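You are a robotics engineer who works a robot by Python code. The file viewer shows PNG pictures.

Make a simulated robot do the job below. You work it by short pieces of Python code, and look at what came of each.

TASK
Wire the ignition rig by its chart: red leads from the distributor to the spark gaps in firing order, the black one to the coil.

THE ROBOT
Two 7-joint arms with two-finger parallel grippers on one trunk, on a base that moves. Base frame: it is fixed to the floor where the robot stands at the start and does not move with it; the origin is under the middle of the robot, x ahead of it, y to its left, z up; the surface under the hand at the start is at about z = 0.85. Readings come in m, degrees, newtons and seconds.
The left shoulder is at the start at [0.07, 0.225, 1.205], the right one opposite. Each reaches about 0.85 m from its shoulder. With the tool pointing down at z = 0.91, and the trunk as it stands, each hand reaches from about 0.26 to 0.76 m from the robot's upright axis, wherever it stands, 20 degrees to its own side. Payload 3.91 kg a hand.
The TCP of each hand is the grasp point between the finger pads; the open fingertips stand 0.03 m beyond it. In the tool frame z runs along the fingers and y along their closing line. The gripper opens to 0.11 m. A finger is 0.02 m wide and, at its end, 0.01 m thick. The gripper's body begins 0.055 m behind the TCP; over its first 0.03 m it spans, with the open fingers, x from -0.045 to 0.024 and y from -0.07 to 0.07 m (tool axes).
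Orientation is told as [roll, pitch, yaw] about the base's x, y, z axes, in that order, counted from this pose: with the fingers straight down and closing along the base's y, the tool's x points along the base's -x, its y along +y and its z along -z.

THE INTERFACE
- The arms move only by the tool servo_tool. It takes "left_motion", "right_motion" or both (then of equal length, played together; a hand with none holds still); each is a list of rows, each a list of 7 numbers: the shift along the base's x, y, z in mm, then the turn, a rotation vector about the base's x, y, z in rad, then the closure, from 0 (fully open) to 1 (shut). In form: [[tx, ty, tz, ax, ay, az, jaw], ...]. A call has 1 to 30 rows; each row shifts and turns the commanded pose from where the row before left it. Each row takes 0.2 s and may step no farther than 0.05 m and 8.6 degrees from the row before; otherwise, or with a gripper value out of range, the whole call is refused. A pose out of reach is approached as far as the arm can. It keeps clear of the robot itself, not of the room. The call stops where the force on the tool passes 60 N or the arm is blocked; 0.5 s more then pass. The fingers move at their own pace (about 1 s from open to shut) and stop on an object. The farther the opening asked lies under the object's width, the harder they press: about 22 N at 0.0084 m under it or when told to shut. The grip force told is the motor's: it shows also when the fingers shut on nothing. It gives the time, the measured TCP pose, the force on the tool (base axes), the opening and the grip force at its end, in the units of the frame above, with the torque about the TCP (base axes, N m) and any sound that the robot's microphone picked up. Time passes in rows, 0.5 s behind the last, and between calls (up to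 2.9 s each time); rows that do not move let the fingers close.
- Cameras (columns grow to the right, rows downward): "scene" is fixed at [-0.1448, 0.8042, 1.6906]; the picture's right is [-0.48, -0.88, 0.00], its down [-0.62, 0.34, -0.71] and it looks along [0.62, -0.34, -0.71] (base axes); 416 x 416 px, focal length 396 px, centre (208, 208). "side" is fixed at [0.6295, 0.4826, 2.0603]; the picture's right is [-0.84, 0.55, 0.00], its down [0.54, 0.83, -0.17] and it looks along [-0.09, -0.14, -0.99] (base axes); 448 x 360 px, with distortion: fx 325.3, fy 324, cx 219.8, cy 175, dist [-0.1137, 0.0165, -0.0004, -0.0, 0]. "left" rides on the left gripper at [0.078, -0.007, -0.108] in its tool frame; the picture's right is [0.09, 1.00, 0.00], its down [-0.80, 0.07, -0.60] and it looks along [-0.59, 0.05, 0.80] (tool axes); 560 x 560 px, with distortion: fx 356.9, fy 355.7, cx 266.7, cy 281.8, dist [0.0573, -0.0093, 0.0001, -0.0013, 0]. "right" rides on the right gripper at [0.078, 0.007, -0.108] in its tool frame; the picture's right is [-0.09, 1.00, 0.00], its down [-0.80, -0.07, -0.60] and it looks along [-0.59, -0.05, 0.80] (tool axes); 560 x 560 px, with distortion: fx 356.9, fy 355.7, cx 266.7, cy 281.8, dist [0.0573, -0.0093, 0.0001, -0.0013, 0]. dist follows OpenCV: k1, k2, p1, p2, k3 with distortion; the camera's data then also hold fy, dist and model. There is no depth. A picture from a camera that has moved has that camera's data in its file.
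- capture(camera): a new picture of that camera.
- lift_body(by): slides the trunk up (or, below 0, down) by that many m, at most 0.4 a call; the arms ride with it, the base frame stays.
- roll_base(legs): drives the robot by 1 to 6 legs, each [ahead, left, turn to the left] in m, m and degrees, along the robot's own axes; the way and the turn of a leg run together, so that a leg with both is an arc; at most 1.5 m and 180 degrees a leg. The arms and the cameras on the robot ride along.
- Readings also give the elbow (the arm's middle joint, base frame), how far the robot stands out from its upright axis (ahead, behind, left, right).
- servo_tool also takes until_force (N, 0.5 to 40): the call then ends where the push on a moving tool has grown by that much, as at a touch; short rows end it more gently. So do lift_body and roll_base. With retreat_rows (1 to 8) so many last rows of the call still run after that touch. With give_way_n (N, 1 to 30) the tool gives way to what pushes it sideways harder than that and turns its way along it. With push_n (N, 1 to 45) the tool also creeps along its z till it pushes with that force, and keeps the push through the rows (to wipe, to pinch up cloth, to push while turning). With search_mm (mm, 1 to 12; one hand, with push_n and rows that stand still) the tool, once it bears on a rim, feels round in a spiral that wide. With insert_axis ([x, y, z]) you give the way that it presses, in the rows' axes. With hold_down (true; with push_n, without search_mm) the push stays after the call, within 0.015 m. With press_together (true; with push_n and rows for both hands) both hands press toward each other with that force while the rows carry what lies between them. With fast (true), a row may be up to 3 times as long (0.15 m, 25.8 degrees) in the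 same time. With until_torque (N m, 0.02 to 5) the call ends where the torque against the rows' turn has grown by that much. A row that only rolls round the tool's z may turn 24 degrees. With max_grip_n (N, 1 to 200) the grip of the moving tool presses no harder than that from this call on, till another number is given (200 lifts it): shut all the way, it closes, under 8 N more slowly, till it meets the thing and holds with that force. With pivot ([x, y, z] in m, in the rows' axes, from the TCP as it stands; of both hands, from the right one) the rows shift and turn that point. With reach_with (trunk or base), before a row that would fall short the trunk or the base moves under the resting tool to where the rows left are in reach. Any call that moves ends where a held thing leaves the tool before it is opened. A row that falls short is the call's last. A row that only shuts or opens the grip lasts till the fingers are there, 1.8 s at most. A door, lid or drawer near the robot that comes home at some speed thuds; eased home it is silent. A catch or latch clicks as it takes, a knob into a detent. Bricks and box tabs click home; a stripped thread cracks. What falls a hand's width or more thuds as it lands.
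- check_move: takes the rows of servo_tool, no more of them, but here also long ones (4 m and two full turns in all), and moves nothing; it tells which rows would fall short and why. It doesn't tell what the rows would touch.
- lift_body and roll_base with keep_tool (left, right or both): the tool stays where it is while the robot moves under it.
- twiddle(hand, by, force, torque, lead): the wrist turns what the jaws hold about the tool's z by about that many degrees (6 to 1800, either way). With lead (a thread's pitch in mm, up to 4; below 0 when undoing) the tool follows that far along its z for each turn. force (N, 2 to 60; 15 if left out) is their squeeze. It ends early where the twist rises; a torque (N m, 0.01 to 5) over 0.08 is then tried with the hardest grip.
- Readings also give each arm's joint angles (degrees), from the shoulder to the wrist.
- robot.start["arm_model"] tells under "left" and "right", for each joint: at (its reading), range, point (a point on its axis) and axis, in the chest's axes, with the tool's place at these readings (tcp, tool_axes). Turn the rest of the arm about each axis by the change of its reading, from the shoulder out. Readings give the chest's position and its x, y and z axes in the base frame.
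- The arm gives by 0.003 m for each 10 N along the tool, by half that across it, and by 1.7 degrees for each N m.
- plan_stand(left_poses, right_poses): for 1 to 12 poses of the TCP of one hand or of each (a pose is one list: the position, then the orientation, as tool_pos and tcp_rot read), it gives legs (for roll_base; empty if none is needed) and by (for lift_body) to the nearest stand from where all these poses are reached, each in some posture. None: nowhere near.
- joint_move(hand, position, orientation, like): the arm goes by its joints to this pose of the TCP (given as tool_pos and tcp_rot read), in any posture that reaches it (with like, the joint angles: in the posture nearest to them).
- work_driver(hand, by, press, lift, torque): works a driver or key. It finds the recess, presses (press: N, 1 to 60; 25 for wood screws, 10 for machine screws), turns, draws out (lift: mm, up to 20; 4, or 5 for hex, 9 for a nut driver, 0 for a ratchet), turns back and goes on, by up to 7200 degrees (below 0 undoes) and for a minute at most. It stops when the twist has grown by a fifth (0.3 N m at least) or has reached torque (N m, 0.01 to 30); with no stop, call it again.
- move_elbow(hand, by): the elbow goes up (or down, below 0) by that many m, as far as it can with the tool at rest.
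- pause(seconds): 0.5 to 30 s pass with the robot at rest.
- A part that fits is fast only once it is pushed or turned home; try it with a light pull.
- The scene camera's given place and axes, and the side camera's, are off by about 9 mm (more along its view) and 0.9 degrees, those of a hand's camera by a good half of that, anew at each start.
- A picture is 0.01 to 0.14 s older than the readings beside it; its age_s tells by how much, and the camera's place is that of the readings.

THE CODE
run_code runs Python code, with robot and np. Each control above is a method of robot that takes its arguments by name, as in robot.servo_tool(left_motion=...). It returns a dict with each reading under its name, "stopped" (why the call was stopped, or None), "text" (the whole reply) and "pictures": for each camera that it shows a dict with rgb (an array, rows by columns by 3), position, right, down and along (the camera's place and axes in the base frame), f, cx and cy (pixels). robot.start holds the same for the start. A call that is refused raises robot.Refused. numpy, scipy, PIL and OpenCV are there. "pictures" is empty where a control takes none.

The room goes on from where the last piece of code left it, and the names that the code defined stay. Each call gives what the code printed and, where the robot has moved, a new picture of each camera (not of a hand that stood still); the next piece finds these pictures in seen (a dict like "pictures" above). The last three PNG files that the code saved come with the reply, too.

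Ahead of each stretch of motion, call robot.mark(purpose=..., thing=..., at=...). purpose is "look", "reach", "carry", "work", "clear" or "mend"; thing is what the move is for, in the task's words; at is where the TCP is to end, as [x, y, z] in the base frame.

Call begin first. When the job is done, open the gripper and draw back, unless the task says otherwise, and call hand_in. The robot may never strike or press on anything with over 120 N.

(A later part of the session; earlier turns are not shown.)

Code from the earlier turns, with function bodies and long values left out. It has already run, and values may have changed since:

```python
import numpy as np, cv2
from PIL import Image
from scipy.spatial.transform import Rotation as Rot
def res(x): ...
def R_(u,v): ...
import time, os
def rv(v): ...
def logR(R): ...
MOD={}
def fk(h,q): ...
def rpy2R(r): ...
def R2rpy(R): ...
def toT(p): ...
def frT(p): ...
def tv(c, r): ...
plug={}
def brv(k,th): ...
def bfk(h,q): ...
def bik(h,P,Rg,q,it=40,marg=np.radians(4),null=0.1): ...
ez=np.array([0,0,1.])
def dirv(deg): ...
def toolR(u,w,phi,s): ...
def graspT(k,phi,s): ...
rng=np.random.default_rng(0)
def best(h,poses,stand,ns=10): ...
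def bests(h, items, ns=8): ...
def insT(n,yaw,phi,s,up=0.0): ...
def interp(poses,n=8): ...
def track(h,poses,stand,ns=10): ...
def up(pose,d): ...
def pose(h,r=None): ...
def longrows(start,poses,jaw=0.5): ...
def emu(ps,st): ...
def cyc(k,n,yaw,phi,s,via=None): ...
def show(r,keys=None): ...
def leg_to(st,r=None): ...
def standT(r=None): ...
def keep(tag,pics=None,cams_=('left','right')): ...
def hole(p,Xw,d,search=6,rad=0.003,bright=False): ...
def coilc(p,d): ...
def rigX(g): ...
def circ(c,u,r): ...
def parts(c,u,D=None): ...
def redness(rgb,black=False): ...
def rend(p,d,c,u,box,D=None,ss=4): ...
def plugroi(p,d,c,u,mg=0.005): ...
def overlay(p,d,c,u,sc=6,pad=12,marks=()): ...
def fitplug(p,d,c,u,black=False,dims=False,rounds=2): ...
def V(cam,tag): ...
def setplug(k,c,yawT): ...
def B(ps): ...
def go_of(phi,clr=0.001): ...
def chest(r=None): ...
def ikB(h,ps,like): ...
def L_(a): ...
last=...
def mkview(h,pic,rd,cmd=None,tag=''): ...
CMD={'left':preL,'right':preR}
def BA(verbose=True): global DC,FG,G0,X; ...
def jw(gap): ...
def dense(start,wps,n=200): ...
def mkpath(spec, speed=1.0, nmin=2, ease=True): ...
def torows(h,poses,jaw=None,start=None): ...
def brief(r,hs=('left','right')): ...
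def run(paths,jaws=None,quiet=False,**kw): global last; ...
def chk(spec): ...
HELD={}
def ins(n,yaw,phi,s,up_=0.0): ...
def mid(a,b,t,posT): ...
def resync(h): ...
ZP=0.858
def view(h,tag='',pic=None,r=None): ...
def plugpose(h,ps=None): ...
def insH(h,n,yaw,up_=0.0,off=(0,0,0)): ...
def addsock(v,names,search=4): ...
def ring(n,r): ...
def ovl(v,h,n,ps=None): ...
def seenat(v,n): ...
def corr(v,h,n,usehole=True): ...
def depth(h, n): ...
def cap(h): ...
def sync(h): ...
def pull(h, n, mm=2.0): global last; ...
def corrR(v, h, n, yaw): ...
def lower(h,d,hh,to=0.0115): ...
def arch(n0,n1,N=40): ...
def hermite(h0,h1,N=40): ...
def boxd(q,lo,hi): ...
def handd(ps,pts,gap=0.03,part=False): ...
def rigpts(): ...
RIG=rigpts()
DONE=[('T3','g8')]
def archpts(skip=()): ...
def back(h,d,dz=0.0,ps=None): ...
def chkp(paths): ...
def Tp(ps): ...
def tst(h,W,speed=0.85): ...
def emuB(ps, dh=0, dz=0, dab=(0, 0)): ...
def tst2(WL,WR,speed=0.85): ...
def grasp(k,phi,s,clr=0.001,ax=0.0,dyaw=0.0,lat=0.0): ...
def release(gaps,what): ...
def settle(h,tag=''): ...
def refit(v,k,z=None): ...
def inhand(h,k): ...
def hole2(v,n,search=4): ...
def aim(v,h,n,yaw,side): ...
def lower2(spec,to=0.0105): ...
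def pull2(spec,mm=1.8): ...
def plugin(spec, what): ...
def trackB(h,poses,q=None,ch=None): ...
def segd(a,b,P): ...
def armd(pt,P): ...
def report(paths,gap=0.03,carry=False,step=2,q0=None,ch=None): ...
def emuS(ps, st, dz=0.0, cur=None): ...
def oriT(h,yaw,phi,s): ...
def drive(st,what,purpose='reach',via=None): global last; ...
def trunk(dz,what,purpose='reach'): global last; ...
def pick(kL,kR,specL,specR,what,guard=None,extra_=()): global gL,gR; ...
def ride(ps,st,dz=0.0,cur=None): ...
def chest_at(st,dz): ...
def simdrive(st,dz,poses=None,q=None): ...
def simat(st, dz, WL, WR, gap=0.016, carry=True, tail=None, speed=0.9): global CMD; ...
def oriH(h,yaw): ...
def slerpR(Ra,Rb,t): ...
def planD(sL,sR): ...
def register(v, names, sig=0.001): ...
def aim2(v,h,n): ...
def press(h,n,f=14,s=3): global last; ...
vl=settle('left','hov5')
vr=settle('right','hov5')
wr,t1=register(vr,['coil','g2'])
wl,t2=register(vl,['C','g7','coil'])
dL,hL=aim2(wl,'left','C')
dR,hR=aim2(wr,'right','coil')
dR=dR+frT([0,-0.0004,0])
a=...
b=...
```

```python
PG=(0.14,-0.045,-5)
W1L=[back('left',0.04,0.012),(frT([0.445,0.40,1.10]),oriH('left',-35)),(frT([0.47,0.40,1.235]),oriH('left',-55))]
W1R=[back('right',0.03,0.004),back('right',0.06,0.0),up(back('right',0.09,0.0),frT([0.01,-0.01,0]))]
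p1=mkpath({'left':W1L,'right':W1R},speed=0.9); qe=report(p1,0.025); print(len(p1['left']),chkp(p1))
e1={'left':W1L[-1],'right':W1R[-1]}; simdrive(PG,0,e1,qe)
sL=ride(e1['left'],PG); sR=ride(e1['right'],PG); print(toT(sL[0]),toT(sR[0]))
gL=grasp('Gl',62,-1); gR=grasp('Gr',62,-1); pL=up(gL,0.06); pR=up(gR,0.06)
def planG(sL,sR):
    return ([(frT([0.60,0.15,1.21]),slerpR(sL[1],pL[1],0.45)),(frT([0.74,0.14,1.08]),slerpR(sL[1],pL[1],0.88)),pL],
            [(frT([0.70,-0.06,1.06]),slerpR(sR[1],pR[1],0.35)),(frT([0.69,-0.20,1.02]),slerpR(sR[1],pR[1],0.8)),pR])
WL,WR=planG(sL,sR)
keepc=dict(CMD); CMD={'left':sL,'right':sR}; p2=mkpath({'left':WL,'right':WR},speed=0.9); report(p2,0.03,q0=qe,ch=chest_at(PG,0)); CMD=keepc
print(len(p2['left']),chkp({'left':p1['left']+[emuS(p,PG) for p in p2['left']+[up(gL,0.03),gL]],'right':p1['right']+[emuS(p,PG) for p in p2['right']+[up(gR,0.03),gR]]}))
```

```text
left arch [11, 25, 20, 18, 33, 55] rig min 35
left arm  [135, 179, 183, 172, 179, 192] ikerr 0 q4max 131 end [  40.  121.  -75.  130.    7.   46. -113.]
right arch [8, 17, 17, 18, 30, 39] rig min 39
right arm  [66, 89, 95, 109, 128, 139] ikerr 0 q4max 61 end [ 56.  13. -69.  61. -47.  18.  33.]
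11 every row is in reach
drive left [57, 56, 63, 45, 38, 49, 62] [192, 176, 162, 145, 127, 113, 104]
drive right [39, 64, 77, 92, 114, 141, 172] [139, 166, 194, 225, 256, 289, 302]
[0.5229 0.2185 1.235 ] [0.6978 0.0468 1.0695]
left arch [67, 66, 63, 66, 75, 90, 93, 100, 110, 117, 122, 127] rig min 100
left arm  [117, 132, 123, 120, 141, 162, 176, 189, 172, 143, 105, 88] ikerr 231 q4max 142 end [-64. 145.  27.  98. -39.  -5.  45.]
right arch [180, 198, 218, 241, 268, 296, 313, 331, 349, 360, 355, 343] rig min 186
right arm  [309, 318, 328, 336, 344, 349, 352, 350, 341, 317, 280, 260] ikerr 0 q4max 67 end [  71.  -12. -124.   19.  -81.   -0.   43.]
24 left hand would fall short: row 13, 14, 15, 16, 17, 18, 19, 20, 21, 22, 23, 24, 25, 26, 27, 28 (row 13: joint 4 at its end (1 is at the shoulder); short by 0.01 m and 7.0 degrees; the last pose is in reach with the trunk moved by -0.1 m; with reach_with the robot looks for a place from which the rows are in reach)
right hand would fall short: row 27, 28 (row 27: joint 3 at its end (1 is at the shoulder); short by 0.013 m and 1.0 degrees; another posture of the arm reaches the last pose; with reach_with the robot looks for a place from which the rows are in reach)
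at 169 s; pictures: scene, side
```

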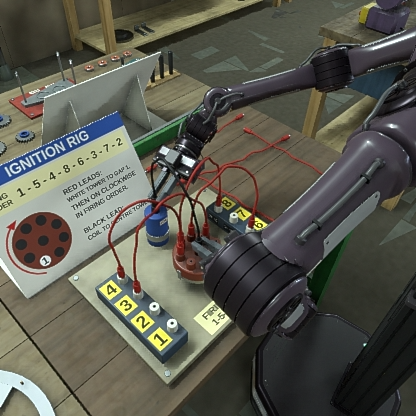

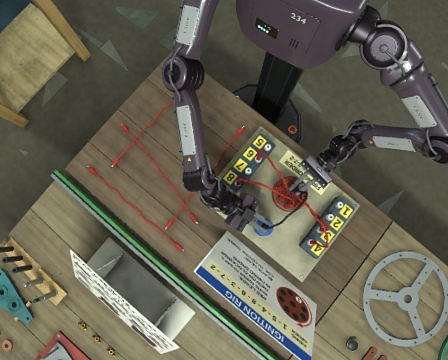

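```python
def sols(h,ps,st,ns=60):
    a,b,hd,z=st; Rb=rv(ez*np.radians(hd)); p,R=Tp(ps); lim=MOD[h]['lim']
    q=lim.mean(1)+(lim[:,1]-lim[:,0])*0.4*rng.uniform(-1,1,(ns,7))
    q,err,pts=bik(h,np.tile((p-np.array([a+0.005,b,z]))@Rb,(ns,1)),np.tile(Rb.T@R,(ns,1,1)),q,it=45,null=0.1)
    ok=err<0.002; q=np.degrees(q[ok]); el=(pts[ok][:,3]@Rb.T+[a,b,z]); out=[]
    for qq,e in zip(q,el):
        if all(np.abs(qq-o[:7]).max()>20 for o in out): out.append(np.r_[np.round(qq),np.round(e,2)])
    return np.array(out)
for st in [(0.14,-0.045,-5,1.408),(0.17,-0.02,-5,1.408)]:
    print(st)
    for h,nm,ps in [('left','Gl',gL),('right','Gr',gR),('left','T6',ins('T6',-5,62,-1)),('left','T6 hi',ins('T6',-40,62,-1,0.2)),('right','g7',ins('g7',88,62,-1))]:
        print(h,nm); print(sols(h,ps,st))
```

```text
(0.14, -0.045, -5, 1.408)
left Gl
[[ 67.   -16.   123.    28.    28.    41.   132.     0.48   0.08   1.28]
 [ 51.     7.   -50.    22.   -36.   -65.   -38.     0.47   0.17   1.23]
 [ 40.     3.   -32.    32.    18.   -72.   -94.     0.43   0.16   1.19]
 [ 41.     7.   -37.    34.    -5.   -74.   -70.     0.44   0.18   1.2 ]]
right Gr
[[ 38.    -6.   -41.    34.    24.   -85.   -76.     0.38  -0.25   1.18]
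 [ 48.    -3.   -45.    24.   -40.   -79.   -17.     0.42  -0.27   1.22]
 [ 38.    -2.   -41.    38.    -2.   -87.   -53.     0.39  -0.27   1.18]]
left T6
[[ -41.    -10.     52.    114.    -53.     -2.     10.      0.04    0.15    1.17]
 [ -29.     88.    -65.    112.     67.     -9.     68.      0.25    0.47    1.38]
 [ 145.     92.    121.    112.     67.     -9.     68.      0.24    0.47    1.38]
 [   5.     88.    -99.    112.     68.     -9.     68.      0.25    0.47    1.38]
 [  65.     -7.    140.    117.     10.   -110.   -150.      0.49    0.12    1.27]]
left T6 hi
[[  78.    141.   -105.    126.    -22.     41.     53.      0.03    0.39    1.45]
 [  -0.    132.    -87.    123.     60.     33.     82.      0.25    0.41    1.59]
 [ -55.     30.     74.    122.    -74.     28.     36.      0.04    0.35    1.26]
 [ 159.     47.    100.    121.     77.     27.     86.      0.32    0.4     1.58]
 [  29.    134.    -96.    125.     33.     39.     73.      0.15    0.41    1.58]
 [  48.    136.   -101.    126.     13.     42.     66.      0.09    0.41    1.54]]
right g7
[[  28.     -4.    -64.     61.    -38.     -5.     13.      0.34   -0.25    1.15]
 [  52.     -1.   -105.     65.     -9.      9.     51.      0.42   -0.27    1.22]
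 [  16.    -13.    -39.     58.    -48.    -20.    -10.      0.29   -0.21    1.13]]
(0.17, -0.02, -5, 1.408)
left Gl
[[  46.     10.    -50.     35.    -45.    -71.    -27.      0.48    0.22    1.21]
 [  57.      5.    -73.     22.    -60.    -50.     -5.      0.51    0.18    1.25]
 [  34.      8.    -37.     46.      7.    -80.    -79.      0.44    0.21    1.17]
 [  61.     -2.    -97.     11.    -64.    -28.      7.      0.51    0.14    1.26]
 [  35.     -2.    -30.     37.     42.    -72.   -114.      0.44    0.16    1.17]
 [  38.     11.    -40.     44.    -21.    -79.    -52.      0.45    0.22    1.18]]
right Gr
[[  33.      6.    -37.     49.    -28.    -90.    -30.      0.39   -0.28    1.17]
 [  52.      1.    -60.     25.    -69.    -66.     14.      0.46   -0.26    1.23]
 [  34.     -7.    -37.     36.     58.    -81.   -109.      0.4    -0.22    1.17]
 [  30.      5.    -41.     53.      5.    -91.    -59.      0.38   -0.28    1.16]
 [  58.     -4.    -83.     17.    -74.    -43.     25.      0.47   -0.23    1.26]
 [  62.    -11.   -114.     12.    -75.    -13.     36.      0.47   -0.2     1.26]
 [  31.      1.    -43.     48.     35.    -89.    -86.      0.38   -0.26    1.16]]
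left T6
[[ 144.     95.    118.    115.     72.     -8.     61.      0.26    0.49    1.37]
 [ -14.     85.    -86.    115.     73.     -9.     62.      0.27    0.49    1.37]
 [ -50.    -12.     47.    118.    -47.      3.      9.      0.03    0.17    1.21]
 [   6.     85.   -106.    115.     75.    -10.     62.      0.28    0.49    1.36]]
left T6 hi
[[ 159.     46.     95.    128.     78.     29.     79.      0.35    0.42    1.59]
 [  37.    139.   -103.    132.     25.     41.     65.      0.14    0.42    1.58]
 [ -57.     22.     76.    128.    -76.     29.     36.      0.04    0.35    1.26]
 [   5.    134.    -94.    130.     56.     35.     74.      0.26    0.43    1.6 ]]
right g7
[[  50.      6.   -105.     75.     -9.      4.     48.      0.44   -0.28    1.21]
 [  37.      7.    -84.     74.    -24.      0.     31.      0.4    -0.28    1.17]
 [   7.     -9.    -36.     69.    -51.    -25.    -10.      0.28   -0.2     1.12]
 [  19.      0.    -56.     71.    -42.    -12.      7.      0.32   -0.25    1.13]]
at 169 s; pictures: none, as the robot has not moved
```

```python
def ikAt(h,ps,like,ch):
    o,Rc=ch; q,err,pts=bik(h,((ps[0]-o)@Rc)[None],(Rc.T@ps[1])[None],np.radians([like]),it=40,null=0.03); return np.degrees(q[0]),err[0]
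def jblend(h,qa,qb,ch,ts):
    o,Rc=ch; p,R,_,_=bfk(h,np.radians(np.array(qa)+np.outer(ts,np.array(qb)-qa))); return [(Rc@a+o,Rc@b) for a,b in zip(p,R)]
PG=(0.165,-0.028,-8); ch=chest_at(PG,0)
sL=ride(e1['left'],PG); sR=ride(e1['right'],PG); simdrive(PG,0,e1,qe)
qL,e=ikAt('left',pL,[50,10,-50,45,-45,-71,-27],ch); qR,e2=ikAt('right',pR,[48,0,-48,40,-45,-79,-10],ch); print(qL,e,qR,e2)
WL=jblend('left',qe['left'],qL,ch,[0.25,0.5,0.75])+[pL]; WR=jblend('right',qe['right'],qR,ch,[0.25,0.5,0.75])+[pR]
print([toT(w[0]) for w in WL],[toT(w[0]) for w in WR])
def tryreach(WL,WR):
    global CMD
    keepc=dict(CMD); CMD={'left':sL,'right':sR}; p2=mkpath({'left':WL,'right':WR},speed=0.9); report(p2,0.03,q0=qe,ch=ch); CMD=keepc
    print(len(p2['left']),chkp({'left':p1['left']+[emuS(p,PG) for p in p2['left']+[up(gL,0.03),gL]],'right':p1['right']+[emuS(p,PG) for p in p2['right']+[up(gR,0.03),gR]]}))
tryreach(WL,WR)
```

```text
drive left [57, 53, 59, 38, 34, 47, 64] [192, 171, 152, 133, 111, 94, 83]
drive right [39, 68, 89, 109, 136, 166, 197] [139, 170, 202, 235, 269, 286, 287]
[ 39.2428  16.1102 -30.9221  53.4074 -59.7561 -86.5986 -21.5533] 6.663441434658199e-16 [  37.5189    0.5743  -28.3122   50.3972  -57.5732 -100.0539   -9.5485] 9.638296264476112e-16
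[array([0.7328, 0.253 , 1.1611]), array([0.8464, 0.276 , 1.0956]), array([0.8569, 0.2539, 1.0106]), array([0.7774, 0.1632, 0.9425])] [array([ 0.7722, -0.0111,  1.0215]), array([ 0.7808, -0.0839,  0.9782]), array([ 0.7495, -0.1657,  0.9487]), array([ 0.6901, -0.2396,  0.9425])]
left arch [57, 43, 37, 38, 47, 65, 88, 112, 129, 141, 136, 127] rig min -2
left arm  [76, 53, 40, 35, 44, 55, 50, 44, 40, 34, 4, 3] ikerr 0 q4max 129 end [ 44.  17. -37.  49. -69. -81. -10.]
right arch [200, 224, 239, 246, 260, 275, 288, 303, 317, 335, 344, 343] rig min 147
right arm  [287, 286, 284, 283, 280, 278, 277, 275, 271, 266, 263, 260] ikerr 0 q4max 61 end [  73.   -6. -117.   34.  -82.   -9.   47.]
23 every row is in reach
at 169 s; pictures: scene, side
```

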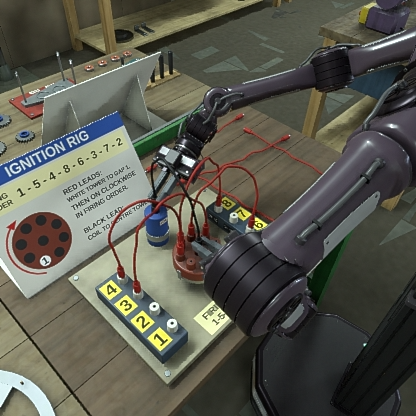

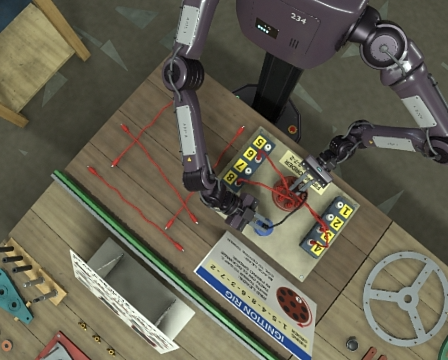

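```python
pL=up(gL,0.045); pR=up(gR,0.05)
def reachG(PG,dz=0):
    ch=chest_at(PG,dz); sL=ride(e1['left'],PG,dz); sR=ride(e1['right'],PG,dz)
    qL,e=ikAt('left',pL,[50,10,-50,35,-45,-71,-27],ch); qR,e2=ikAt('right',pR,[48,0,-48,35,-45,-79,-10],ch)
    a=jblend('left',qe['left'],qL,ch,[0.25,0.55,0.8]); b=jblend('right',qe['right'],qR,ch,[0.25,0.55,0.8])
    WL=[(frT(p),w[1]) for p,w in zip([(0.70,0.17,1.19),(0.79,0.15,1.10),(0.795,0.155,0.995)],a)]+[pL]
    WR=[(frT(p),w[1]) for p,w in zip([(0.73,-0.04,1.04),(0.73,-0.13,1.0),(0.71,-0.2,0.965)],b)]+[pR]
    global CMD
    keepc=dict(CMD); CMD={'left':sL,'right':sR}; p2=mkpath({'left':WL,'right':WR},speed=0.9); CMD=keepc
    p2['left']+=[up(gL,0.02),gL]; p2['right']+=[up(gR,0.02),gR]; report(p2,0.03,q0=qe,ch=ch)
    print(PG,len(p2['left']),chkp({h:p1[h]+[emuS(p,PG,dz) for p in p2[h]] for h in p2})[:400]); return WL,WR
for PG in [(0.145,-0.045,-5),(0.135,-0.055,-7),(0.15,-0.04,-2)]: reachG(PG)
```

```text
left arch [60, 68, 79, 85, 89, 93, 95, 99, 112, 123, 128, 127, 127] rig min 90
left arm  [96, 85, 92, 92, 92, 93, 79, 59, 36, 18, 8, 19, 32] ikerr 0 q4max 130 end [ 48.  10. -48.  30. -38. -69. -36.]
right arch [178, 211, 244, 266, 278, 291, 305, 321, 335, 347, 348, 341, 334] rig min 188
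right arm  [301, 311, 319, 327, 331, 331, 329, 325, 315, 297, 271, 254, 229] ikerr 0 q4max 76 end [ 58. -10. -63.   6. -59. -59.   5.]
(0.145, -0.045, -5) 25 every row is in reach
left arch [70, 72, 81, 85, 91, 94, 95, 98, 111, 123, 128, 127, 127] rig min 90
left arm  [96, 87, 92, 91, 91, 96, 84, 65, 42, 24, 15, 27, 40] ikerr 0 q4max 130 end [ 49.  12. -48.  29. -39. -67. -35.]
right arch [198, 222, 248, 261, 273, 288, 304, 320, 334, 346, 347, 341, 334] rig min 188
right arm  [311, 318, 325, 331, 334, 335, 332, 327, 317, 298, 271, 255, 229] ikerr 0 q4max 71 end [ 54. -10. -50.  11. -41. -72. -15.]
(0.135, -0.055, -7) 25 every row is in reach
left arch [50, 57, 75, 81, 85, 91, 95, 100, 112, 123, 128, 127, 127] rig min 90
left arm  [104, 85, 91, 92, 92, 87, 70, 49, 25, 11, 8, 19, 35] ikerr 0 q4max 130 end [ 49.   5. -48.  27. -31. -70. -43.]
right arch [153, 193, 235, 269, 283, 294, 306, 322, 337, 348, 348, 341, 334] rig min 177
right arm  [295, 303, 312, 322, 327, 328, 327, 324, 315, 297, 271, 254, 232] ikerr 3 q4max 80 end [  61.  -13. -116.    6.  -75.   -9.   35.]
(0.15, -0.04, -2) 25 every row is in reach
at 169 s; pictures: scene, side
```

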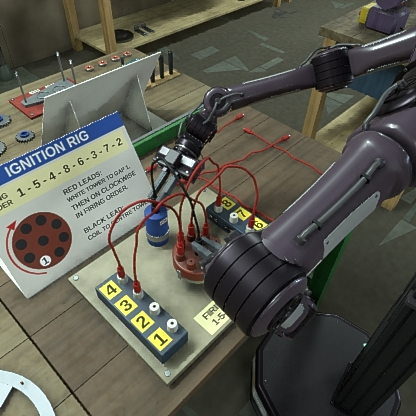

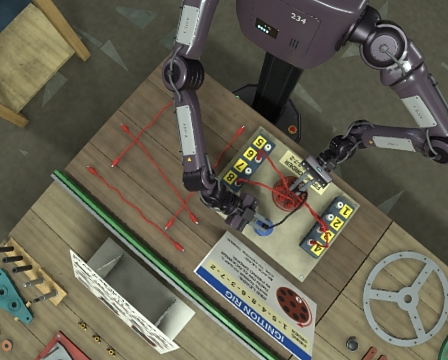

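```python
PG=(0.137,-0.053,-6)
release({'left':0.026,'right':0.026},'black lead')
robot.mark(purpose='clear',thing='black lead',at=L_(e1['left'][0])); run(p1)
if last['stopped'] is None: drive(PG,'both plugs of the fifth red lead')
for h in CMD: CMD[h]=((CMD[h][0]+pose(h)[0])/2,pose(h)[1])
gR=grasp('Gr',69,-1); pR=up(gR,0.05); ch=chest()
qL,e=ikAt('left',pL,[50,10,-50,35,-45,-71,-27],ch); qR,e2=ikAt('right',pR,[48,0,-48,35,-45,-79,-10],ch)
a=jblend('left',last['left_joint angles'],qL,ch,[0.25,0.55,0.8]); b=jblend('right',last['right_joint angles'],qR,ch,[0.25,0.55,0.8])
WL=[(frT(p),w[1]) for p,w in zip([(0.70,0.17,1.19),(0.80,0.15,1.10),(0.805,0.15,0.995)],a)]+[pL]
WR=[(frT(p),w[1]) for p,w in zip([(0.73,-0.04,1.04),(0.73,-0.13,1.0),(0.71,-0.2,0.965)],b)]+[pR]
paths=mkpath({'left':WL,'right':WR},speed=0.9); report(paths,0.03)
print(len(paths['left']),chkp({'left':paths['left']+[up(gL,0.02),gL],'right':paths['right']+[up(gR,0.02),gR]}))
```

```text
released [0.0261, 0.0257] None
t 174.3 stopped: None {"left joints allow a turn about the tool's z of": [60.0, -300.0], "right joints allow a turn about the tool's z of": [180.0, -270.0]}
  left [0.3241 0.5254 1.2352] off cmd mm [-2.8  1.9  0.2] deg [0.1 0.2 0.1] F [0.4, -0.4, 0.3] gap 0.0261 0.0 q [  47.  121.  -78.  130.    2.   46. -115.]
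  right [0.565  0.4626 1.0687] off cmd mm [ 0.8  0.3 -0.8] deg [ 0.1 -0.2  0.1] F [-0.3, 1.2, 0.2] gap 0.0257 0.1 q [ 56.  12. -67.  59. -49.  17.  31.]
stand [ 0.1367 -0.0588 -5.922   1.4075]
t 176.1 stopped: None {}
  left [0.4381 0.3487 1.2351] off cmd mm [-1.   1.   0.1] deg [ 0.2 -0.  -0.1] F [0.8, 0.1, 0.4] gap 0.0261 0.1 q [  47.  120.  -78.  130.    2.   46. -115.]
  right [0.6569 0.2337 1.0688] off cmd mm [ 0.9  0.2 -0.7] deg [ 0.3 -0.  -0.2] F [-0.5, 0.4, -0.4] gap 0.0257 0.1 q [ 56.  11. -67.  59. -49.  18.  31.]
left arch [69, 71, 83, 89, 96, 104, 104, 108, 121, 134, 132, 127] rig min 97
left arm  [99, 89, 95, 95, 95, 101, 88, 69, 49, 26, 24, 35] ikerr 0 q4max 129 end [ 49.  15. -44.  38. -52. -73. -26.]
right arch [193, 219, 247, 268, 281, 296, 311, 327, 344, 357, 369, 367] rig min 196
right arm  [307, 313, 319, 325, 327, 328, 326, 322, 314, 298, 277, 263] ikerr 0 q4max 69 end [ 67.  -7. -93.  18. -79. -26.  31.]
23 every row is in reach
at 176 s; pictures: scene, right, left, side
```

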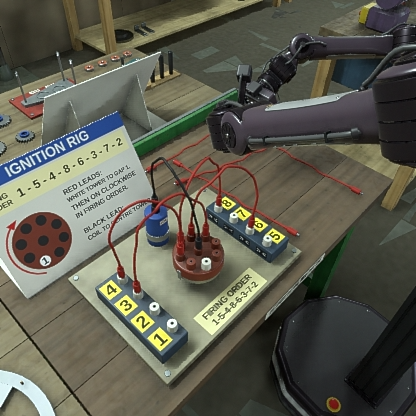

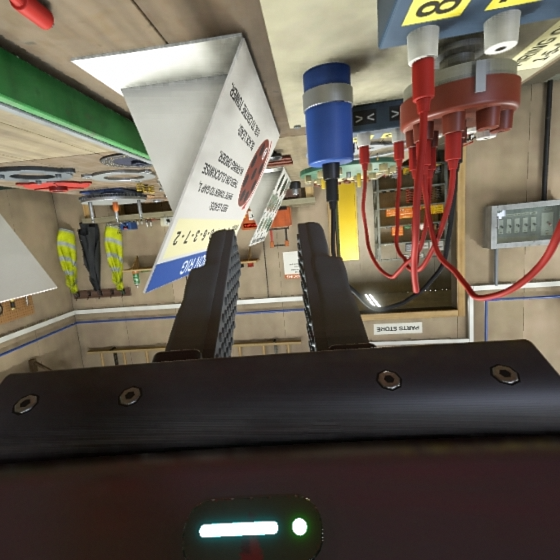

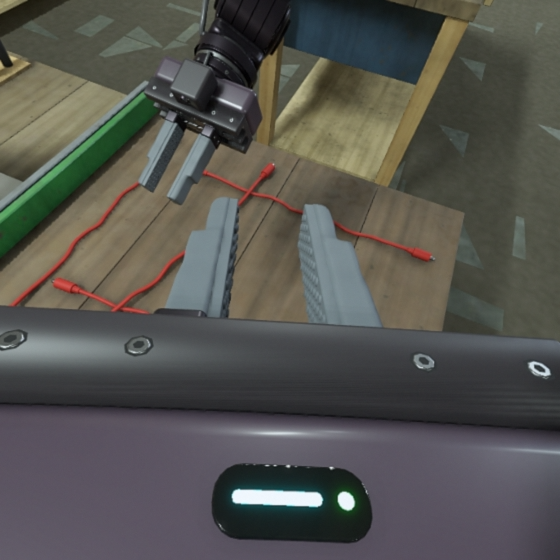

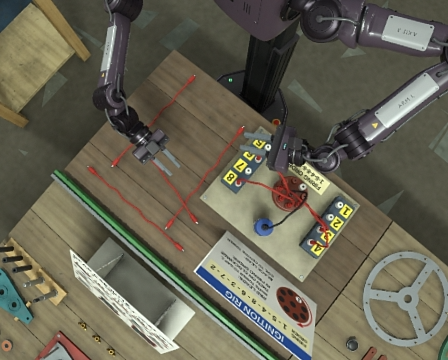

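```python
robot.mark(purpose='reach',thing='both plugs of the fifth red lead',at=L_(pL[0]))
_=run(paths,{'left':jw(0.030),'right':jw(0.030)}); print(toT(last['left_elbow']))
```

```text
t 181.7 stopped: None {"left joints allow a turn about the tool's z of": [210.0, -360.0], "right joints allow a turn about the tool's z of": [290.0, -230.0]}
  left [0.6908 0.3927 0.9287] off cmd mm [-0.7  1.8  1.2] deg [-0.1 -0.  -0.3] F [0.2, 0.2, 0.5] gap 0.03 0.0 q [ 50.  16. -45.  38. -54. -72. -25.]
  right [ 0.7338 -0.0191  0.9328] off cmd mm [ 3.1  3.8 -0.1] deg [ 0.1  0.2 -0.1] F [-0.5, -0.4, 0.7] gap 0.0296 0.0 q [ 67.  -9. -90.  13. -78. -28.  27.]
[0.4701 0.2055 1.2322]
at 182 s; pictures: scene, right, left, side
```

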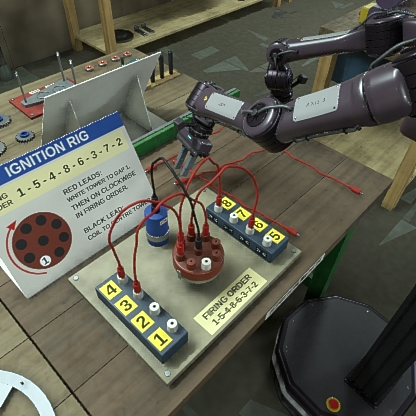

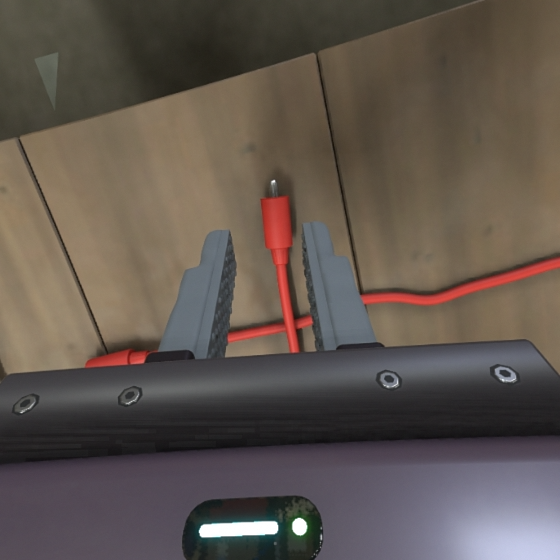

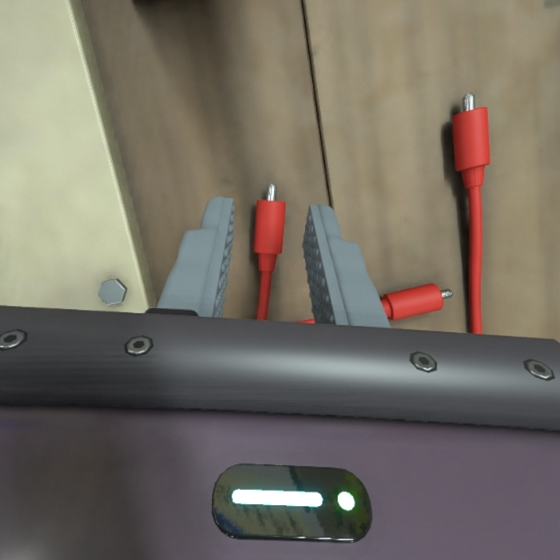

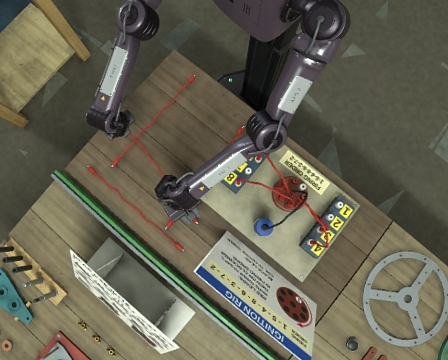

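```python
def view(h,tag='',pic=None,r=None):
    rd=pose(h,r); cm=CMD[h] if np.linalg.norm(CMD[h][0]-rd[0])<0.003 else None
    return mkview(h,pic or seen[h],rd,cm,tag)
plug['Hl']=(np.r_[plug['Hl'][0][:2],ZP],plug['Hl'][1])
print(pick('Gl','Gr',dict(phi=62,s=-1,ax=-0.001),dict(phi=69,s=-1,ax=-0.001),'both plugs of the fifth red lead',extra_=[('left','Hl')]))
```

```text
Gl [0.7814 0.1749 0.858 ] shift [ 0.8 -0.9  0. ] yaw 75.3 was 75.6 0.0053
Gr [ 0.6872 -0.2555  0.858 ] shift [-0.8 -3.1  0. ] yaw -98.5 was -99.2 0.0053
Hl [0.8945 0.1997 0.858 ] shift [0.6 0.6 0. ] yaw 89.3 was 88.5 0.0066
every row is in reach
left arch [128, 128] rig min 92
left arm  [39, 46] ikerr 0 q4max 38 end [ 50.  11. -51.  27. -41. -65. -34.]
right arch [363, 360] rig min 192
right arm  [250, 239] ikerr 0 q4max 15 end [ 59.  -8. -66.   9. -62. -51.   6.]
t 184.1 stopped: None {"left joints allow a turn about the tool's z of": [140.0, -300.0], "right joints allow a turn about the tool's z of": [170.0, -170.0]}
  left [0.6927 0.3908 0.883 ] off cmd mm [0.2 1.6 0.3] deg [-0.1  0.1  0.4] F [0.5, -0.1, -0.1] gap 0.03 0.1 q [ 51.  10. -51.  25. -41. -64. -33.]
  right [ 0.7285 -0.0249  0.8822] off cmd mm [-2.1 -0.  -1.3] deg [-0.2 -0.2  0.1] F [-0.5, 0.4, -1.1] gap 0.0296 0.0 q [ 60. -10. -69.   5. -61. -47.   6.]
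t 185.0 stopped: None {'left_mean force': [-0.19, 0.06, 0.13], 'right_mean force': [0.24, -0.41, 0.13], "left joints allow a turn about the tool's z of": [140.0, -300.0], "right joints allow a turn about the tool's z of": [170.0, -170.0]}
  left [0.6925 0.3902 0.8822] off cmd mm [-0.   1.  -0.5] deg [-0.1  0.2  0.5] F [-0.1, -0.5, 1.5] gap 0.0147 22.1 q [ 51.  10. -51.  25. -41. -64. -34.]
  right [ 0.7299 -0.0247  0.8823] off cmd mm [-0.7  0.2 -1.2] deg [-0.5 -0.2  0.1] F [1.3, -0.1, 0.0] gap 0.0145 22.6 q [ 60. -11. -68.   4. -60. -48.   5.]
True
at 185 s; pictures: scene, right, left, side, a.png
```

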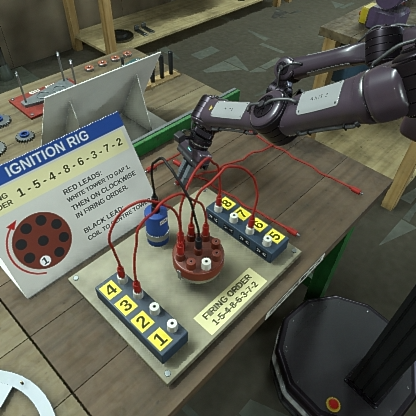

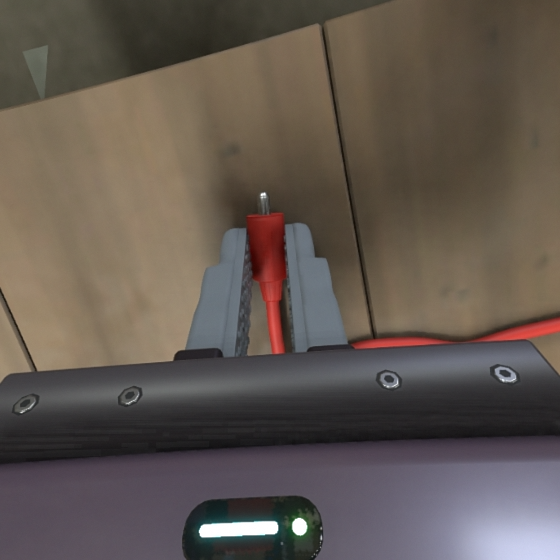

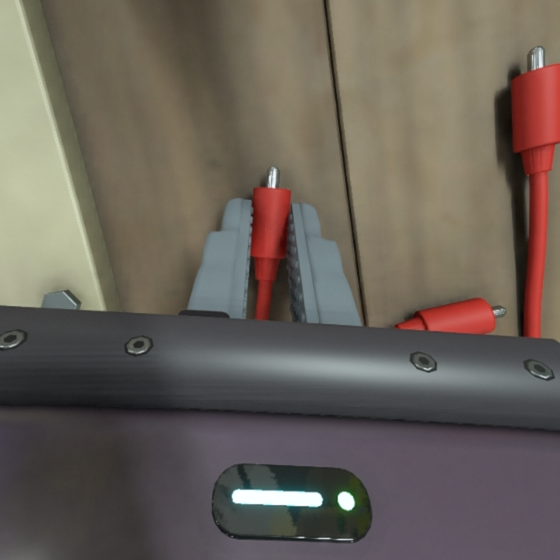

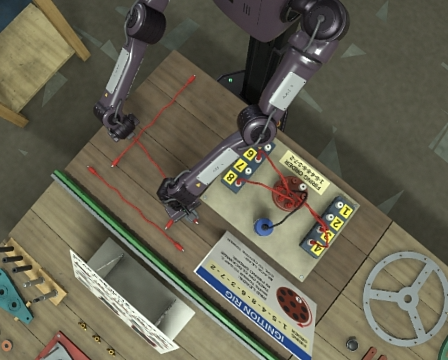

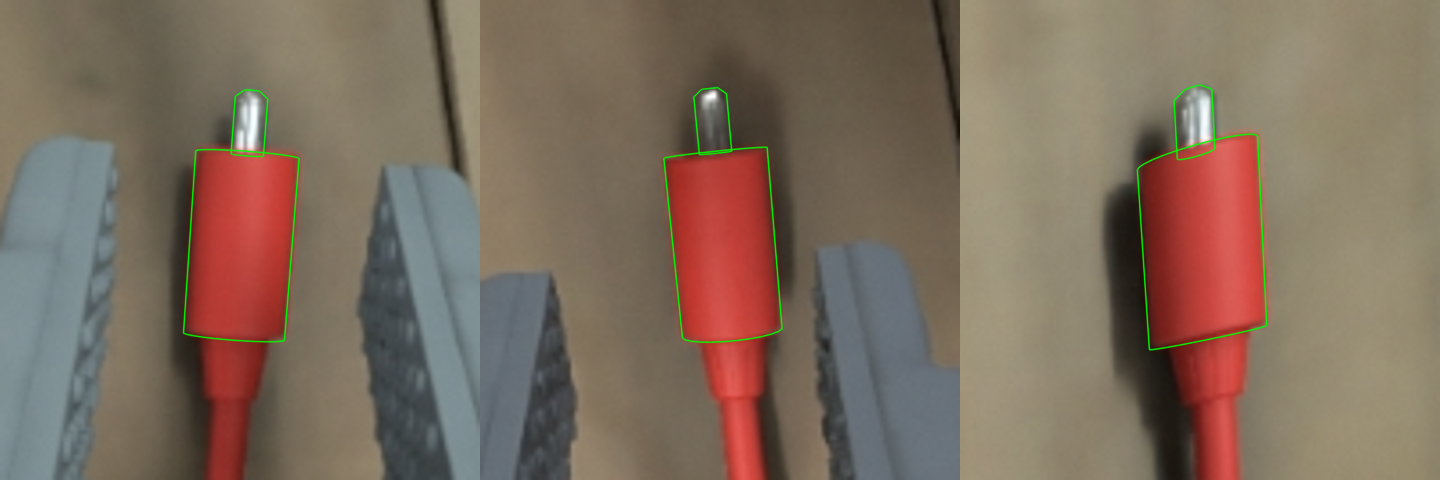

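```python
Image.fromarray(np.hstack([inhand('left','Gl'),inhand('right','Gr')])).save('a.png')
sL,sR=CMD['left'],CMD['right']; yL=-12
eL=insH('left','T6',yL,0.04); eR=insH('right','g7',88,0.05); print(toT(eL[0]),toT(eR[0]))
def planG2(v):
    WL=[up(sL,frT([0,-0.012,0.06])),(frT(v[0]),slerpR(sL[1],oriH('left',-85),v[1])),(frT(v[2]),slerpR(sL[1],oriH('left',-80),v[3])),(frT([0.465,0.335,1.23]),oriH('left',-65)),(frT([0.435,0.345,1.12]),oriH('left',-38)),eL]
    WR=[up(sR,frT([0,0.015,0.06])),(frT([0.66,-0.14,1.07]),slerpR(sR[1],eR[1],0.35)),(frT([0.60,-0.0,1.16]),slerpR(sR[1],eR[1],0.8)),(frT([0.54,0.12,1.16]),eR[1]),(frT([0.53,0.16,1.08]),eR[1]),eR]
    paths=mkpath({'left':WL,'right':WR},speed=0.95); report(paths,0.016,True)
    t=chkp({'left':paths['left']+[insH('left','T6',yL)],'right':paths['right']+[insH('right','g7',88)]}); print(len(paths['left']),t[:400]); return paths,t
for v in [((0.76,0.14,1.11),0.35,(0.64,0.21,1.24),0.85),((0.76,0.10,1.10),0.55,(0.64,0.18,1.24),1.0),((0.79,0.13,1.13),0.15,(0.68,0.22,1.25),0.6)]:
    paths,t=planG2(v)
```

```text
left in hand [ 0.0002 -0.      0.0283] [ 0.8839 -0.0054  0.4677] 0.0158
right in hand [ 0.0009 -0.0003  0.027 ] [ 0.9313 -0.0003  0.3641] 0.0129
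[0.4596 0.3475 1.0322] [0.5278 0.196  1.0051]
left arch [133, 134, 136, 140, 136, 107, 61, 26, 57, 66, 47, 42, 30, 21] rig min 44
left arm  [37, 36, 64, 57, 106, 94, 85, 98, 112, 122, 113, 87, 66, 56] ikerr 337 q4max 142 end [  66.   -9.  135.  122.    0. -113. -138.]
right arch [355, 349, 339, 325, 292, 256, 210, 169, 136, 93, 61, 42, 32, 28] rig min 54
right arm  [268, 321, 367, 357, 355, 337, 306, 295, 297, 283, 262, 243, 227, 219] ikerr 283 q4max 110 end [   3.  -21.  -45.   98.   82. -113. -131.]
cable [201, 199, 200, 201, 193, 180, 154, 118, 96, 94, 61, 55, 41, 28] 
span  [370, 326, 282, 245, 219, 200, 180, 175, 186, 189, 177, 162, 143, 131]
28 left hand would fall short: row 9, 10, 11, 12, 13, 14, 15, 16, 17, 18, 19, 20, 21, 22, 23, 24, 25, 26, 27, 28 (row 9: joint 6 at its end (1 is at the shoulder); short by 0.023 m and 6.0 degrees; another posture of the arm reaches the last pose; with reach_with the robot looks for a place from which the rows are in reach)
right hand would fall short: row 9, 10, 11, 12, 13, 14, 15, 16, 17, 18, 19, 2
left arch [133, 137, 140, 142, 146, 131, 92, 49, 15, 40, 67, 48, 43, 30, 21] rig min 44
left arm  [37, 36, 59, 96, 114, 101, 93, 104, 115, 120, 125, 114, 86, 66, 56] ikerr 399 q4max 142 end [  66.   -9.  135.  122.    0. -113. -138.]
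right arch [355, 348, 346, 338, 327, 297, 254, 205, 168, 138, 96, 63, 42, 32, 28] rig min 54
right arm  [269, 315, 346, 369, 358, 355, 336, 303, 294, 297, 284, 263, 243, 227, 219] ikerr 283 q4max 110 end [   3.  -21.  -45.   98.   82. -113. -131.]
cable [201, 205, 212, 220, 229, 219, 201, 169, 128, 100, 95, 62, 55, 41, 28] 
span  [370, 315, 274, 240, 211, 190, 173, 158, 161, 180, 190, 178, 163, 143, 131]
30 left hand would fall short: row 10, 11, 12, 13, 14, 15, 16, 17, 18, 19, 20, 21, 22, 23, 24, 25, 26, 27, 28 (row 10: joint 6 at its end (1 is at the shoulder); short by 0.009 m and 2.0 degrees; another posture of the arm reaches the last pose; with reach_with the robot looks for a place from which the rows are in reach)
right hand would fall short: row 10, 11, 12, 13, 14, 15, 16, 17, 18, 19, 20, 21
left arch [133, 146, 169, 190, 185, 161, 101, 61, 67, 67, 48, 43, 30, 21] rig min 44
left arm  [37, 45, 57, 31, 51, 93, 90, 86, 104, 119, 114, 89, 66, 56] ikerr 320 q4max 142 end [  66.   -9.  135.  122.    0. -113. -138.]
right arch [355, 349, 339, 324, 282, 240, 198, 164, 134, 98, 64, 42, 32, 28] rig min 54
right arm  [269, 317, 366, 357, 353, 326, 298, 294, 296, 285, 264, 244, 227, 219] ikerr 283 q4max 111 end [   3.  -21.  -45.   98.   82. -113. -131.]
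cable [201, 208, 222, 233, 218, 193, 155, 117, 99, 96, 62, 55, 41, 28] 
span  [370, 331, 291, 257, 233, 214, 194, 185, 189, 190, 178, 163, 143, 131]
28 left hand would fall short: row 9, 10, 11, 12, 13, 14, 15, 16, 17, 18, 19, 20, 21, 22, 23, 24, 25, 26, 27, 28 (row 9: joint 6 at its end (1 is at the shoulder); short by 0.017 m and 3.0 degrees; another posture of the arm reaches the last pose; with reach_with the robot looks for a place from which the rows are in reach)
right hand would fall short: row 9, 10, 11, 12, 13, 14, 15, 16, 17, 18, 19, 2
at 185 s; pictures: scene, side, a.png
```

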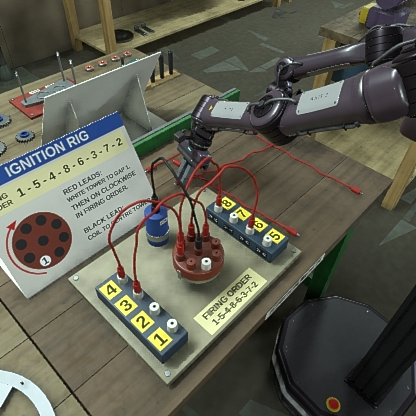

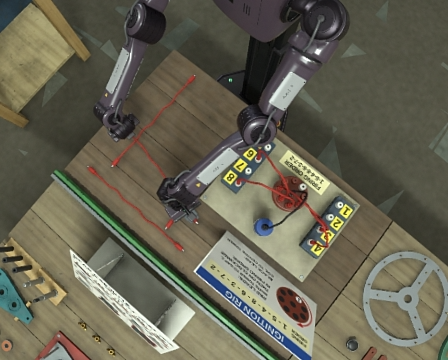

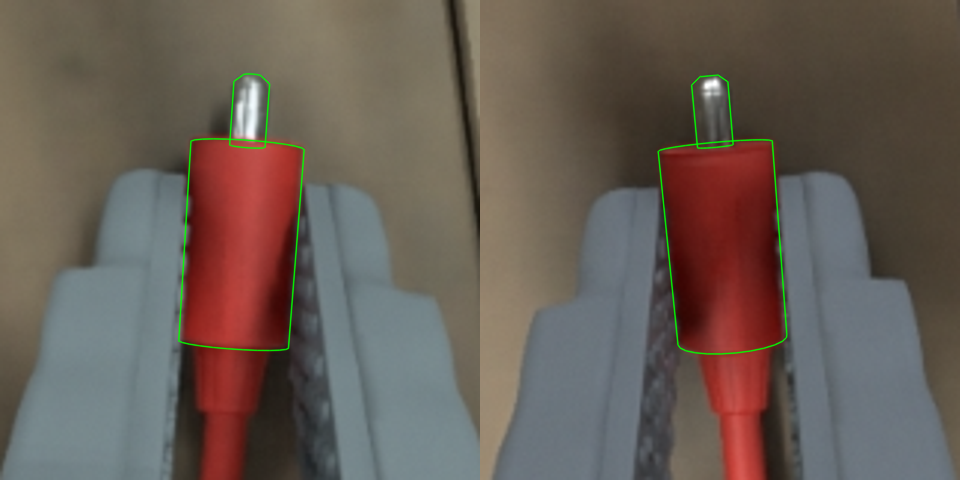

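```python
ch=chest(); q0L=np.array(last['left_joint angles']); q0R=np.array(last['right_joint angles'])
lL=up(sL,frT([0,-0.008,0.045])); lR=up(sR,frT([0,0.012,0.045]))
q1L,_=ikAt('left',lL,q0L+[3,3,-8,10,-10,0,10],ch); q1R,_=ikAt('right',lR,q0R+[0,0,0,15,0,0,0],ch)
hiL=(frT([0.465,0.335,1.23]),oriH('left',-62)); print(sols('left',hiL,standT()))
q3R,e=ikAt('right',up(eR,frT([0,-0.05,0.07])),[35,5,-75,80,-35,-15,25],ch); print(q1L,q1R,q3R,e)
for like in ([60,110,-110,105,0,35,65],[80,100,-125,105,0,35,65]):
    q3L,e=ikAt('left',hiL,like,ch); print(np.round(q3L),e)
    for w in jblend('left',q1L,q3L,ch,[0.2,0.4,0.6,0.8]): print('  L',toT(w[0]),'pin',np.round(toT(plugpose('left',w)[1]),2),int(handd(w,np.r_[archpts(),RIG])*1000))
for w in jblend('right',q1R,q3R,ch,[0.2,0.4,0.6,0.8]): print('  R',toT(w[0]),'pin',np.round(toT(plugpose('right',w)[1]),2))
```

```text
[[ 22.   134.   -84.   118.    34.    60.    74.     0.18   0.39   1.59]
 [ 55.   133.   -88.   119.   -13.    62.    52.     0.09   0.4    1.52]
 [163.    45.   103.   113.    78.    48.    91.     0.31   0.37   1.6 ]
 [ 79.   132.   -93.   117.   -45.    58.    38.     0.07   0.41   1.44]]
[ 52.3445  13.7291 -48.8068  34.6181 -57.5813 -69.726  -19.5436] [ 58.6349  -2.7891 -59.8014  23.854  -76.4935 -59.2097  19.0717] [ 34.4832  10.3919 -66.5932  88.478  -38.4454  -4.0873  31.9731] 2.5634211321828567e-16
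[ 59. 135. -89. 121. -17.  61.  50.] 4.849499987295996e-16
  L [0.8397 0.2789 0.9812] pin [ 0.1   0.98 -0.19] 5
  L [0.8268 0.3646 1.0485] pin [ 0.13  0.9  -0.42] 0
  L [0.7416 0.402  1.1063] pin [ 0.19  0.71 -0.68] 2
  L [0.6082 0.391  1.1609] pin [ 0.13  0.41 -0.9 ] 0
[ 74. 134. -91. 120. -38.  59.  41.] 1.9154777858695703e-16
  L [0.8464 0.2762 1.0045] pin [ 0.15  0.98 -0.16] 4
  L [0.83   0.3631 1.0817] pin [ 0.18  0.91 -0.37] 1
  L [0.7392 0.4056 1.1359] pin [ 0.19  0.75 -0.63] 21
  L [0.6037 0.3962 1.1771] pin [ 0.11  0.46 -0.88] -4
  R [ 0.6901 -0.1515  0.9102] pin [-0.13 -0.95 -0.28]
  R [ 0.676  -0.0641  0.9143] pin [-0.09 -0.83 -0.55]
  R [0.6436 0.0213 0.9432] pin [-0.03 -0.62 -0.78]
  R [0.5931 0.0948 0.9975] pin [ 0.   -0.33 -0.94]
at 185 s; pictures: none, as the robot has not moved
```

```python
def bboxd(q,lo,hi):
    d=np.maximum(np.maximum(np.array(lo,np.float32)-q,q-np.array(hi,np.float32)),0); return np.sqrt((d*d).sum(-1))
def bhand(P,R,pts):
    q=np.einsum('nmk,nkj->nmj',(pts[None]-P[:,None]).astype(np.float32),R.astype(np.float32))
    d=bboxd(q,(-0.011,-0.027,-0.055),(0.011,0.027,0.04))
    d=np.minimum(d,bboxd(q,(-0.045,-0.07,-0.10),(0.024,0.07,-0.055))); d=np.minimum(d,bboxd(q,(0.024,-0.03,-0.14),(0.10,0.03,-0.085)))
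    d=np.minimum(d,bboxd(q,(0,0,-0.21),(0,0,-0.12))-0.048); return d.min(1)
def bseg(a,b,pts):
    ab=b-a; w=pts[None]-a[:,None]; t=np.clip((w*ab[:,None]).sum(-1)/((ab*ab).sum(-1)[:,None]+1e-12),0,1); return np.sqrt(((w-t[...,None]*ab[:,None])**2).sum(-1).min(1))
def optpath(h,start,W,free,q0=None,ch=None,gens=14,pop=90,other=None,sig=(0.04,0.25),m=4,clear=0.03,tmax=50):
    o,Rc=ch or chest(); lim=MOD[h]['lim']; pts=np.r_[archpts()[::2],RIG[::3]].astype(np.float32); q0=np.radians(last[h+'_joint angles'] if q0 is None else q0)
    mu=np.zeros((len(free),6)); sd=np.tile([sig[0]]*3+[sig[1]]*3,(len(free),1)); bestc=1e9; t0=time.time(); bx=mu.copy()
    for g in range(gens):
        Z=mu+sd*rng.standard_normal((pop,len(free),6)); Z[0]=mu; Z[1]=bx
        Ps=[np.tile(start[0],(pop,1))]; Rs=[np.tile(start[1],(pop,1,1))]
        for i,w in enumerate(W):
            if i in free: z=Z[:,free.index(i)]; Ps.append(w[0]+z[:,:3]); Rs.append(Rot.from_rotvec(z[:,3:]).as_matrix()@w[1])
            else: Ps.append(np.tile(w[0],(pop,1))); Rs.append(np.tile(w[1],(pop,1,1)))
        q=np.tile(q0,(pop,1)); cost=np.zeros(pop); info=np.zeros((pop,3))+[0,99,99]
        for i in range(len(W)):
            wv=Rot.from_matrix(Rs[i+1]@Rs[i].transpose(0,2,1)).as_rotvec(); cost+=np.hypot(np.linalg.norm(Ps[i+1]-Ps[i],axis=1),0.3*np.linalg.norm(wv,axis=1))
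            for t in np.arange(1,m+1)/m:
                P=Ps[i]+(Ps[i+1]-Ps[i])*t; R=Rot.from_rotvec(wv*t).as_matrix()@Rs[i]; qp=q
                q,err,pt=bik(h,(P-o)@Rc,Rc.T@R,q,it=9,null=0.15,marg=np.radians(2))
                mg=np.degrees(np.minimum(q-lim[:,0],lim[:,1]-q)).min(1)
                body=np.minimum(bboxd(pt[:,5],(-0.12,-0.13,-0.3),(0.15,0.13,0.12)),bboxd(pt[:,4],(-0.12,-0.13,-0.3),(0.15,0.13,0.12)))-0.055
                pt=pt@Rc.T+o; dh=bhand(P,R,pts); da=np.minimum(np.minimum(bseg(pt[:,3],pt[:,4],pts),bseg(pt[:,4],pt[:,5],pts))-0.055,bseg(pt[:,3],pt[:,3],pts)-0.07)
                cl=clear if (i in free or i-1 in free) and i<len(W)-1 else 0.012
                cost+=30*err+0.03*np.maximum(0,12-mg)+25*np.maximum(0,cl-dh)+15*np.maximum(0,clear-da)+15*np.maximum(0,0.04-body)+0.5*np.maximum(0,np.abs(q-qp).max(1)-0.35)
                if other is not None:
                    ob_=other[i]+(other[i+1]-other[i])*t; dd=np.linalg.norm(P+R@(HELD[h][0]-HELD[h][1]*0.023)-ob_,axis=1)
                    if i>0: cost+=20*np.maximum(0,dd-0.35)+20*np.maximum(0,0.12-dd)
                info=np.c_[np.maximum(info[:,0],err),np.minimum(info[:,1],mg),np.minimum(info[:,2],np.minimum(dh,da))]
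        I=np.argsort(cost)[:max(8,pop//8)]
        if cost[I[0]]<bestc: bestc=cost[I[0]]; bx=Z[I[0]].copy(); bi=info[I[0]]
        mu=Z[I].mean(0); sd=0.5*sd+0.5*np.maximum(Z[I].std(0)*1.15,np.array([0.003]*3+[0.02]*3))
        if time.time()-t0>tmax: break
    out=list(W)
    for z,i in zip(bx,free): out[i]=(W[i][0]+z[:3],rv(z[3:])@W[i][1])
    print(h,'cost',round(bestc,3),'err,margin,clear',bi,'gens',g+1,round(time.time()-t0),'s'); print([np.round(toT(w[0]),3) for w in out]); return out
rb=jblend('right',q1R,q3R,ch,[0.3,0.6,0.85])
WR=[lR,(frT([0.69,-0.11,0.97]),rb[0][1]),(frT([0.64,0.0,1.03]),rb[1][1]),(frT([0.56,0.09,1.09]),rb[2][1]),up(eR,frT([0,-0.04,0.06])),eR]
def necks(h,W): return [plugpose(h,w)[0]-plugpose(h,w)[1]*0.023 for w in [CMD[h]]+W]
lb=jblend('left',q1L,[59,135,-89,121,-17,61,50],ch,[0.25,0.6])
WL0=[lL,(frT([0.81,0.19,1.06]),lb[0][1]),(frT([0.68,0.25,1.22]),lb[1][1]),hiL,(frT([0.435,0.345,1.12]),oriH('left',-38)),eL]
WL=optpath('left',sL,WL0,[1,2,3,4],other=necks('right',WR))
paths=mkpath({'left':WL,'right':WR},speed=0.95); report(paths,0.016,True)
t=chkp({'left':paths['left']+[insH('left','T6',yL)],'right':paths['right']+[insH('right','g7',88)]}); print(len(paths['left']),t[:600])
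```

```text
left cost 1.556 err,margin,clear [ 0.     16.1837  0.0173] gens 14 25 s
[array([0.778, 0.154, 0.928]), array([0.853, 0.15 , 1.055]), array([0.707, 0.237, 1.263]), array([0.538, 0.316, 1.297]), array([0.412, 0.362, 1.107]), array([0.46 , 0.348, 1.032])]
left arch [133, 146, 151, 150, 133, 120, 92, 71, 50, 41, 38, 53, 85, 59, 54, 33, 21] rig min 44
left arm  [36, 22, 36, 59, 81, 108, 133, 131, 123, 122, 127, 150, 183, 198, 201, 173, 150] ikerr 0 q4max 128 end [  37.  101. -128.  117.   60.    3.   68.]
right arch [351, 328, 306, 280, 253, 235, 220, 199, 170, 150, 133, 110, 86, 71, 52, 33, 28] rig min 54
right arm  [265, 285, 298, 313, 308, 303, 298, 293, 288, 285, 281, 265, 244, 228, 208, 170, 153] ikerr 0 q4max 94 end [ 33.  -0. -72.  69. -32.   2.  23.]
cable [201, 232, 232, 217, 202, 192, 181, 165, 148, 137, 128, 113, 94, 83, 67, 43, 28] 
span  [371, 333, 310, 294, 288, 295, 308, 315, 308, 301, 294, 287, 260, 230, 205, 160, 131]
34 every row is in reach
at 185 s; pictures: scene, side
```

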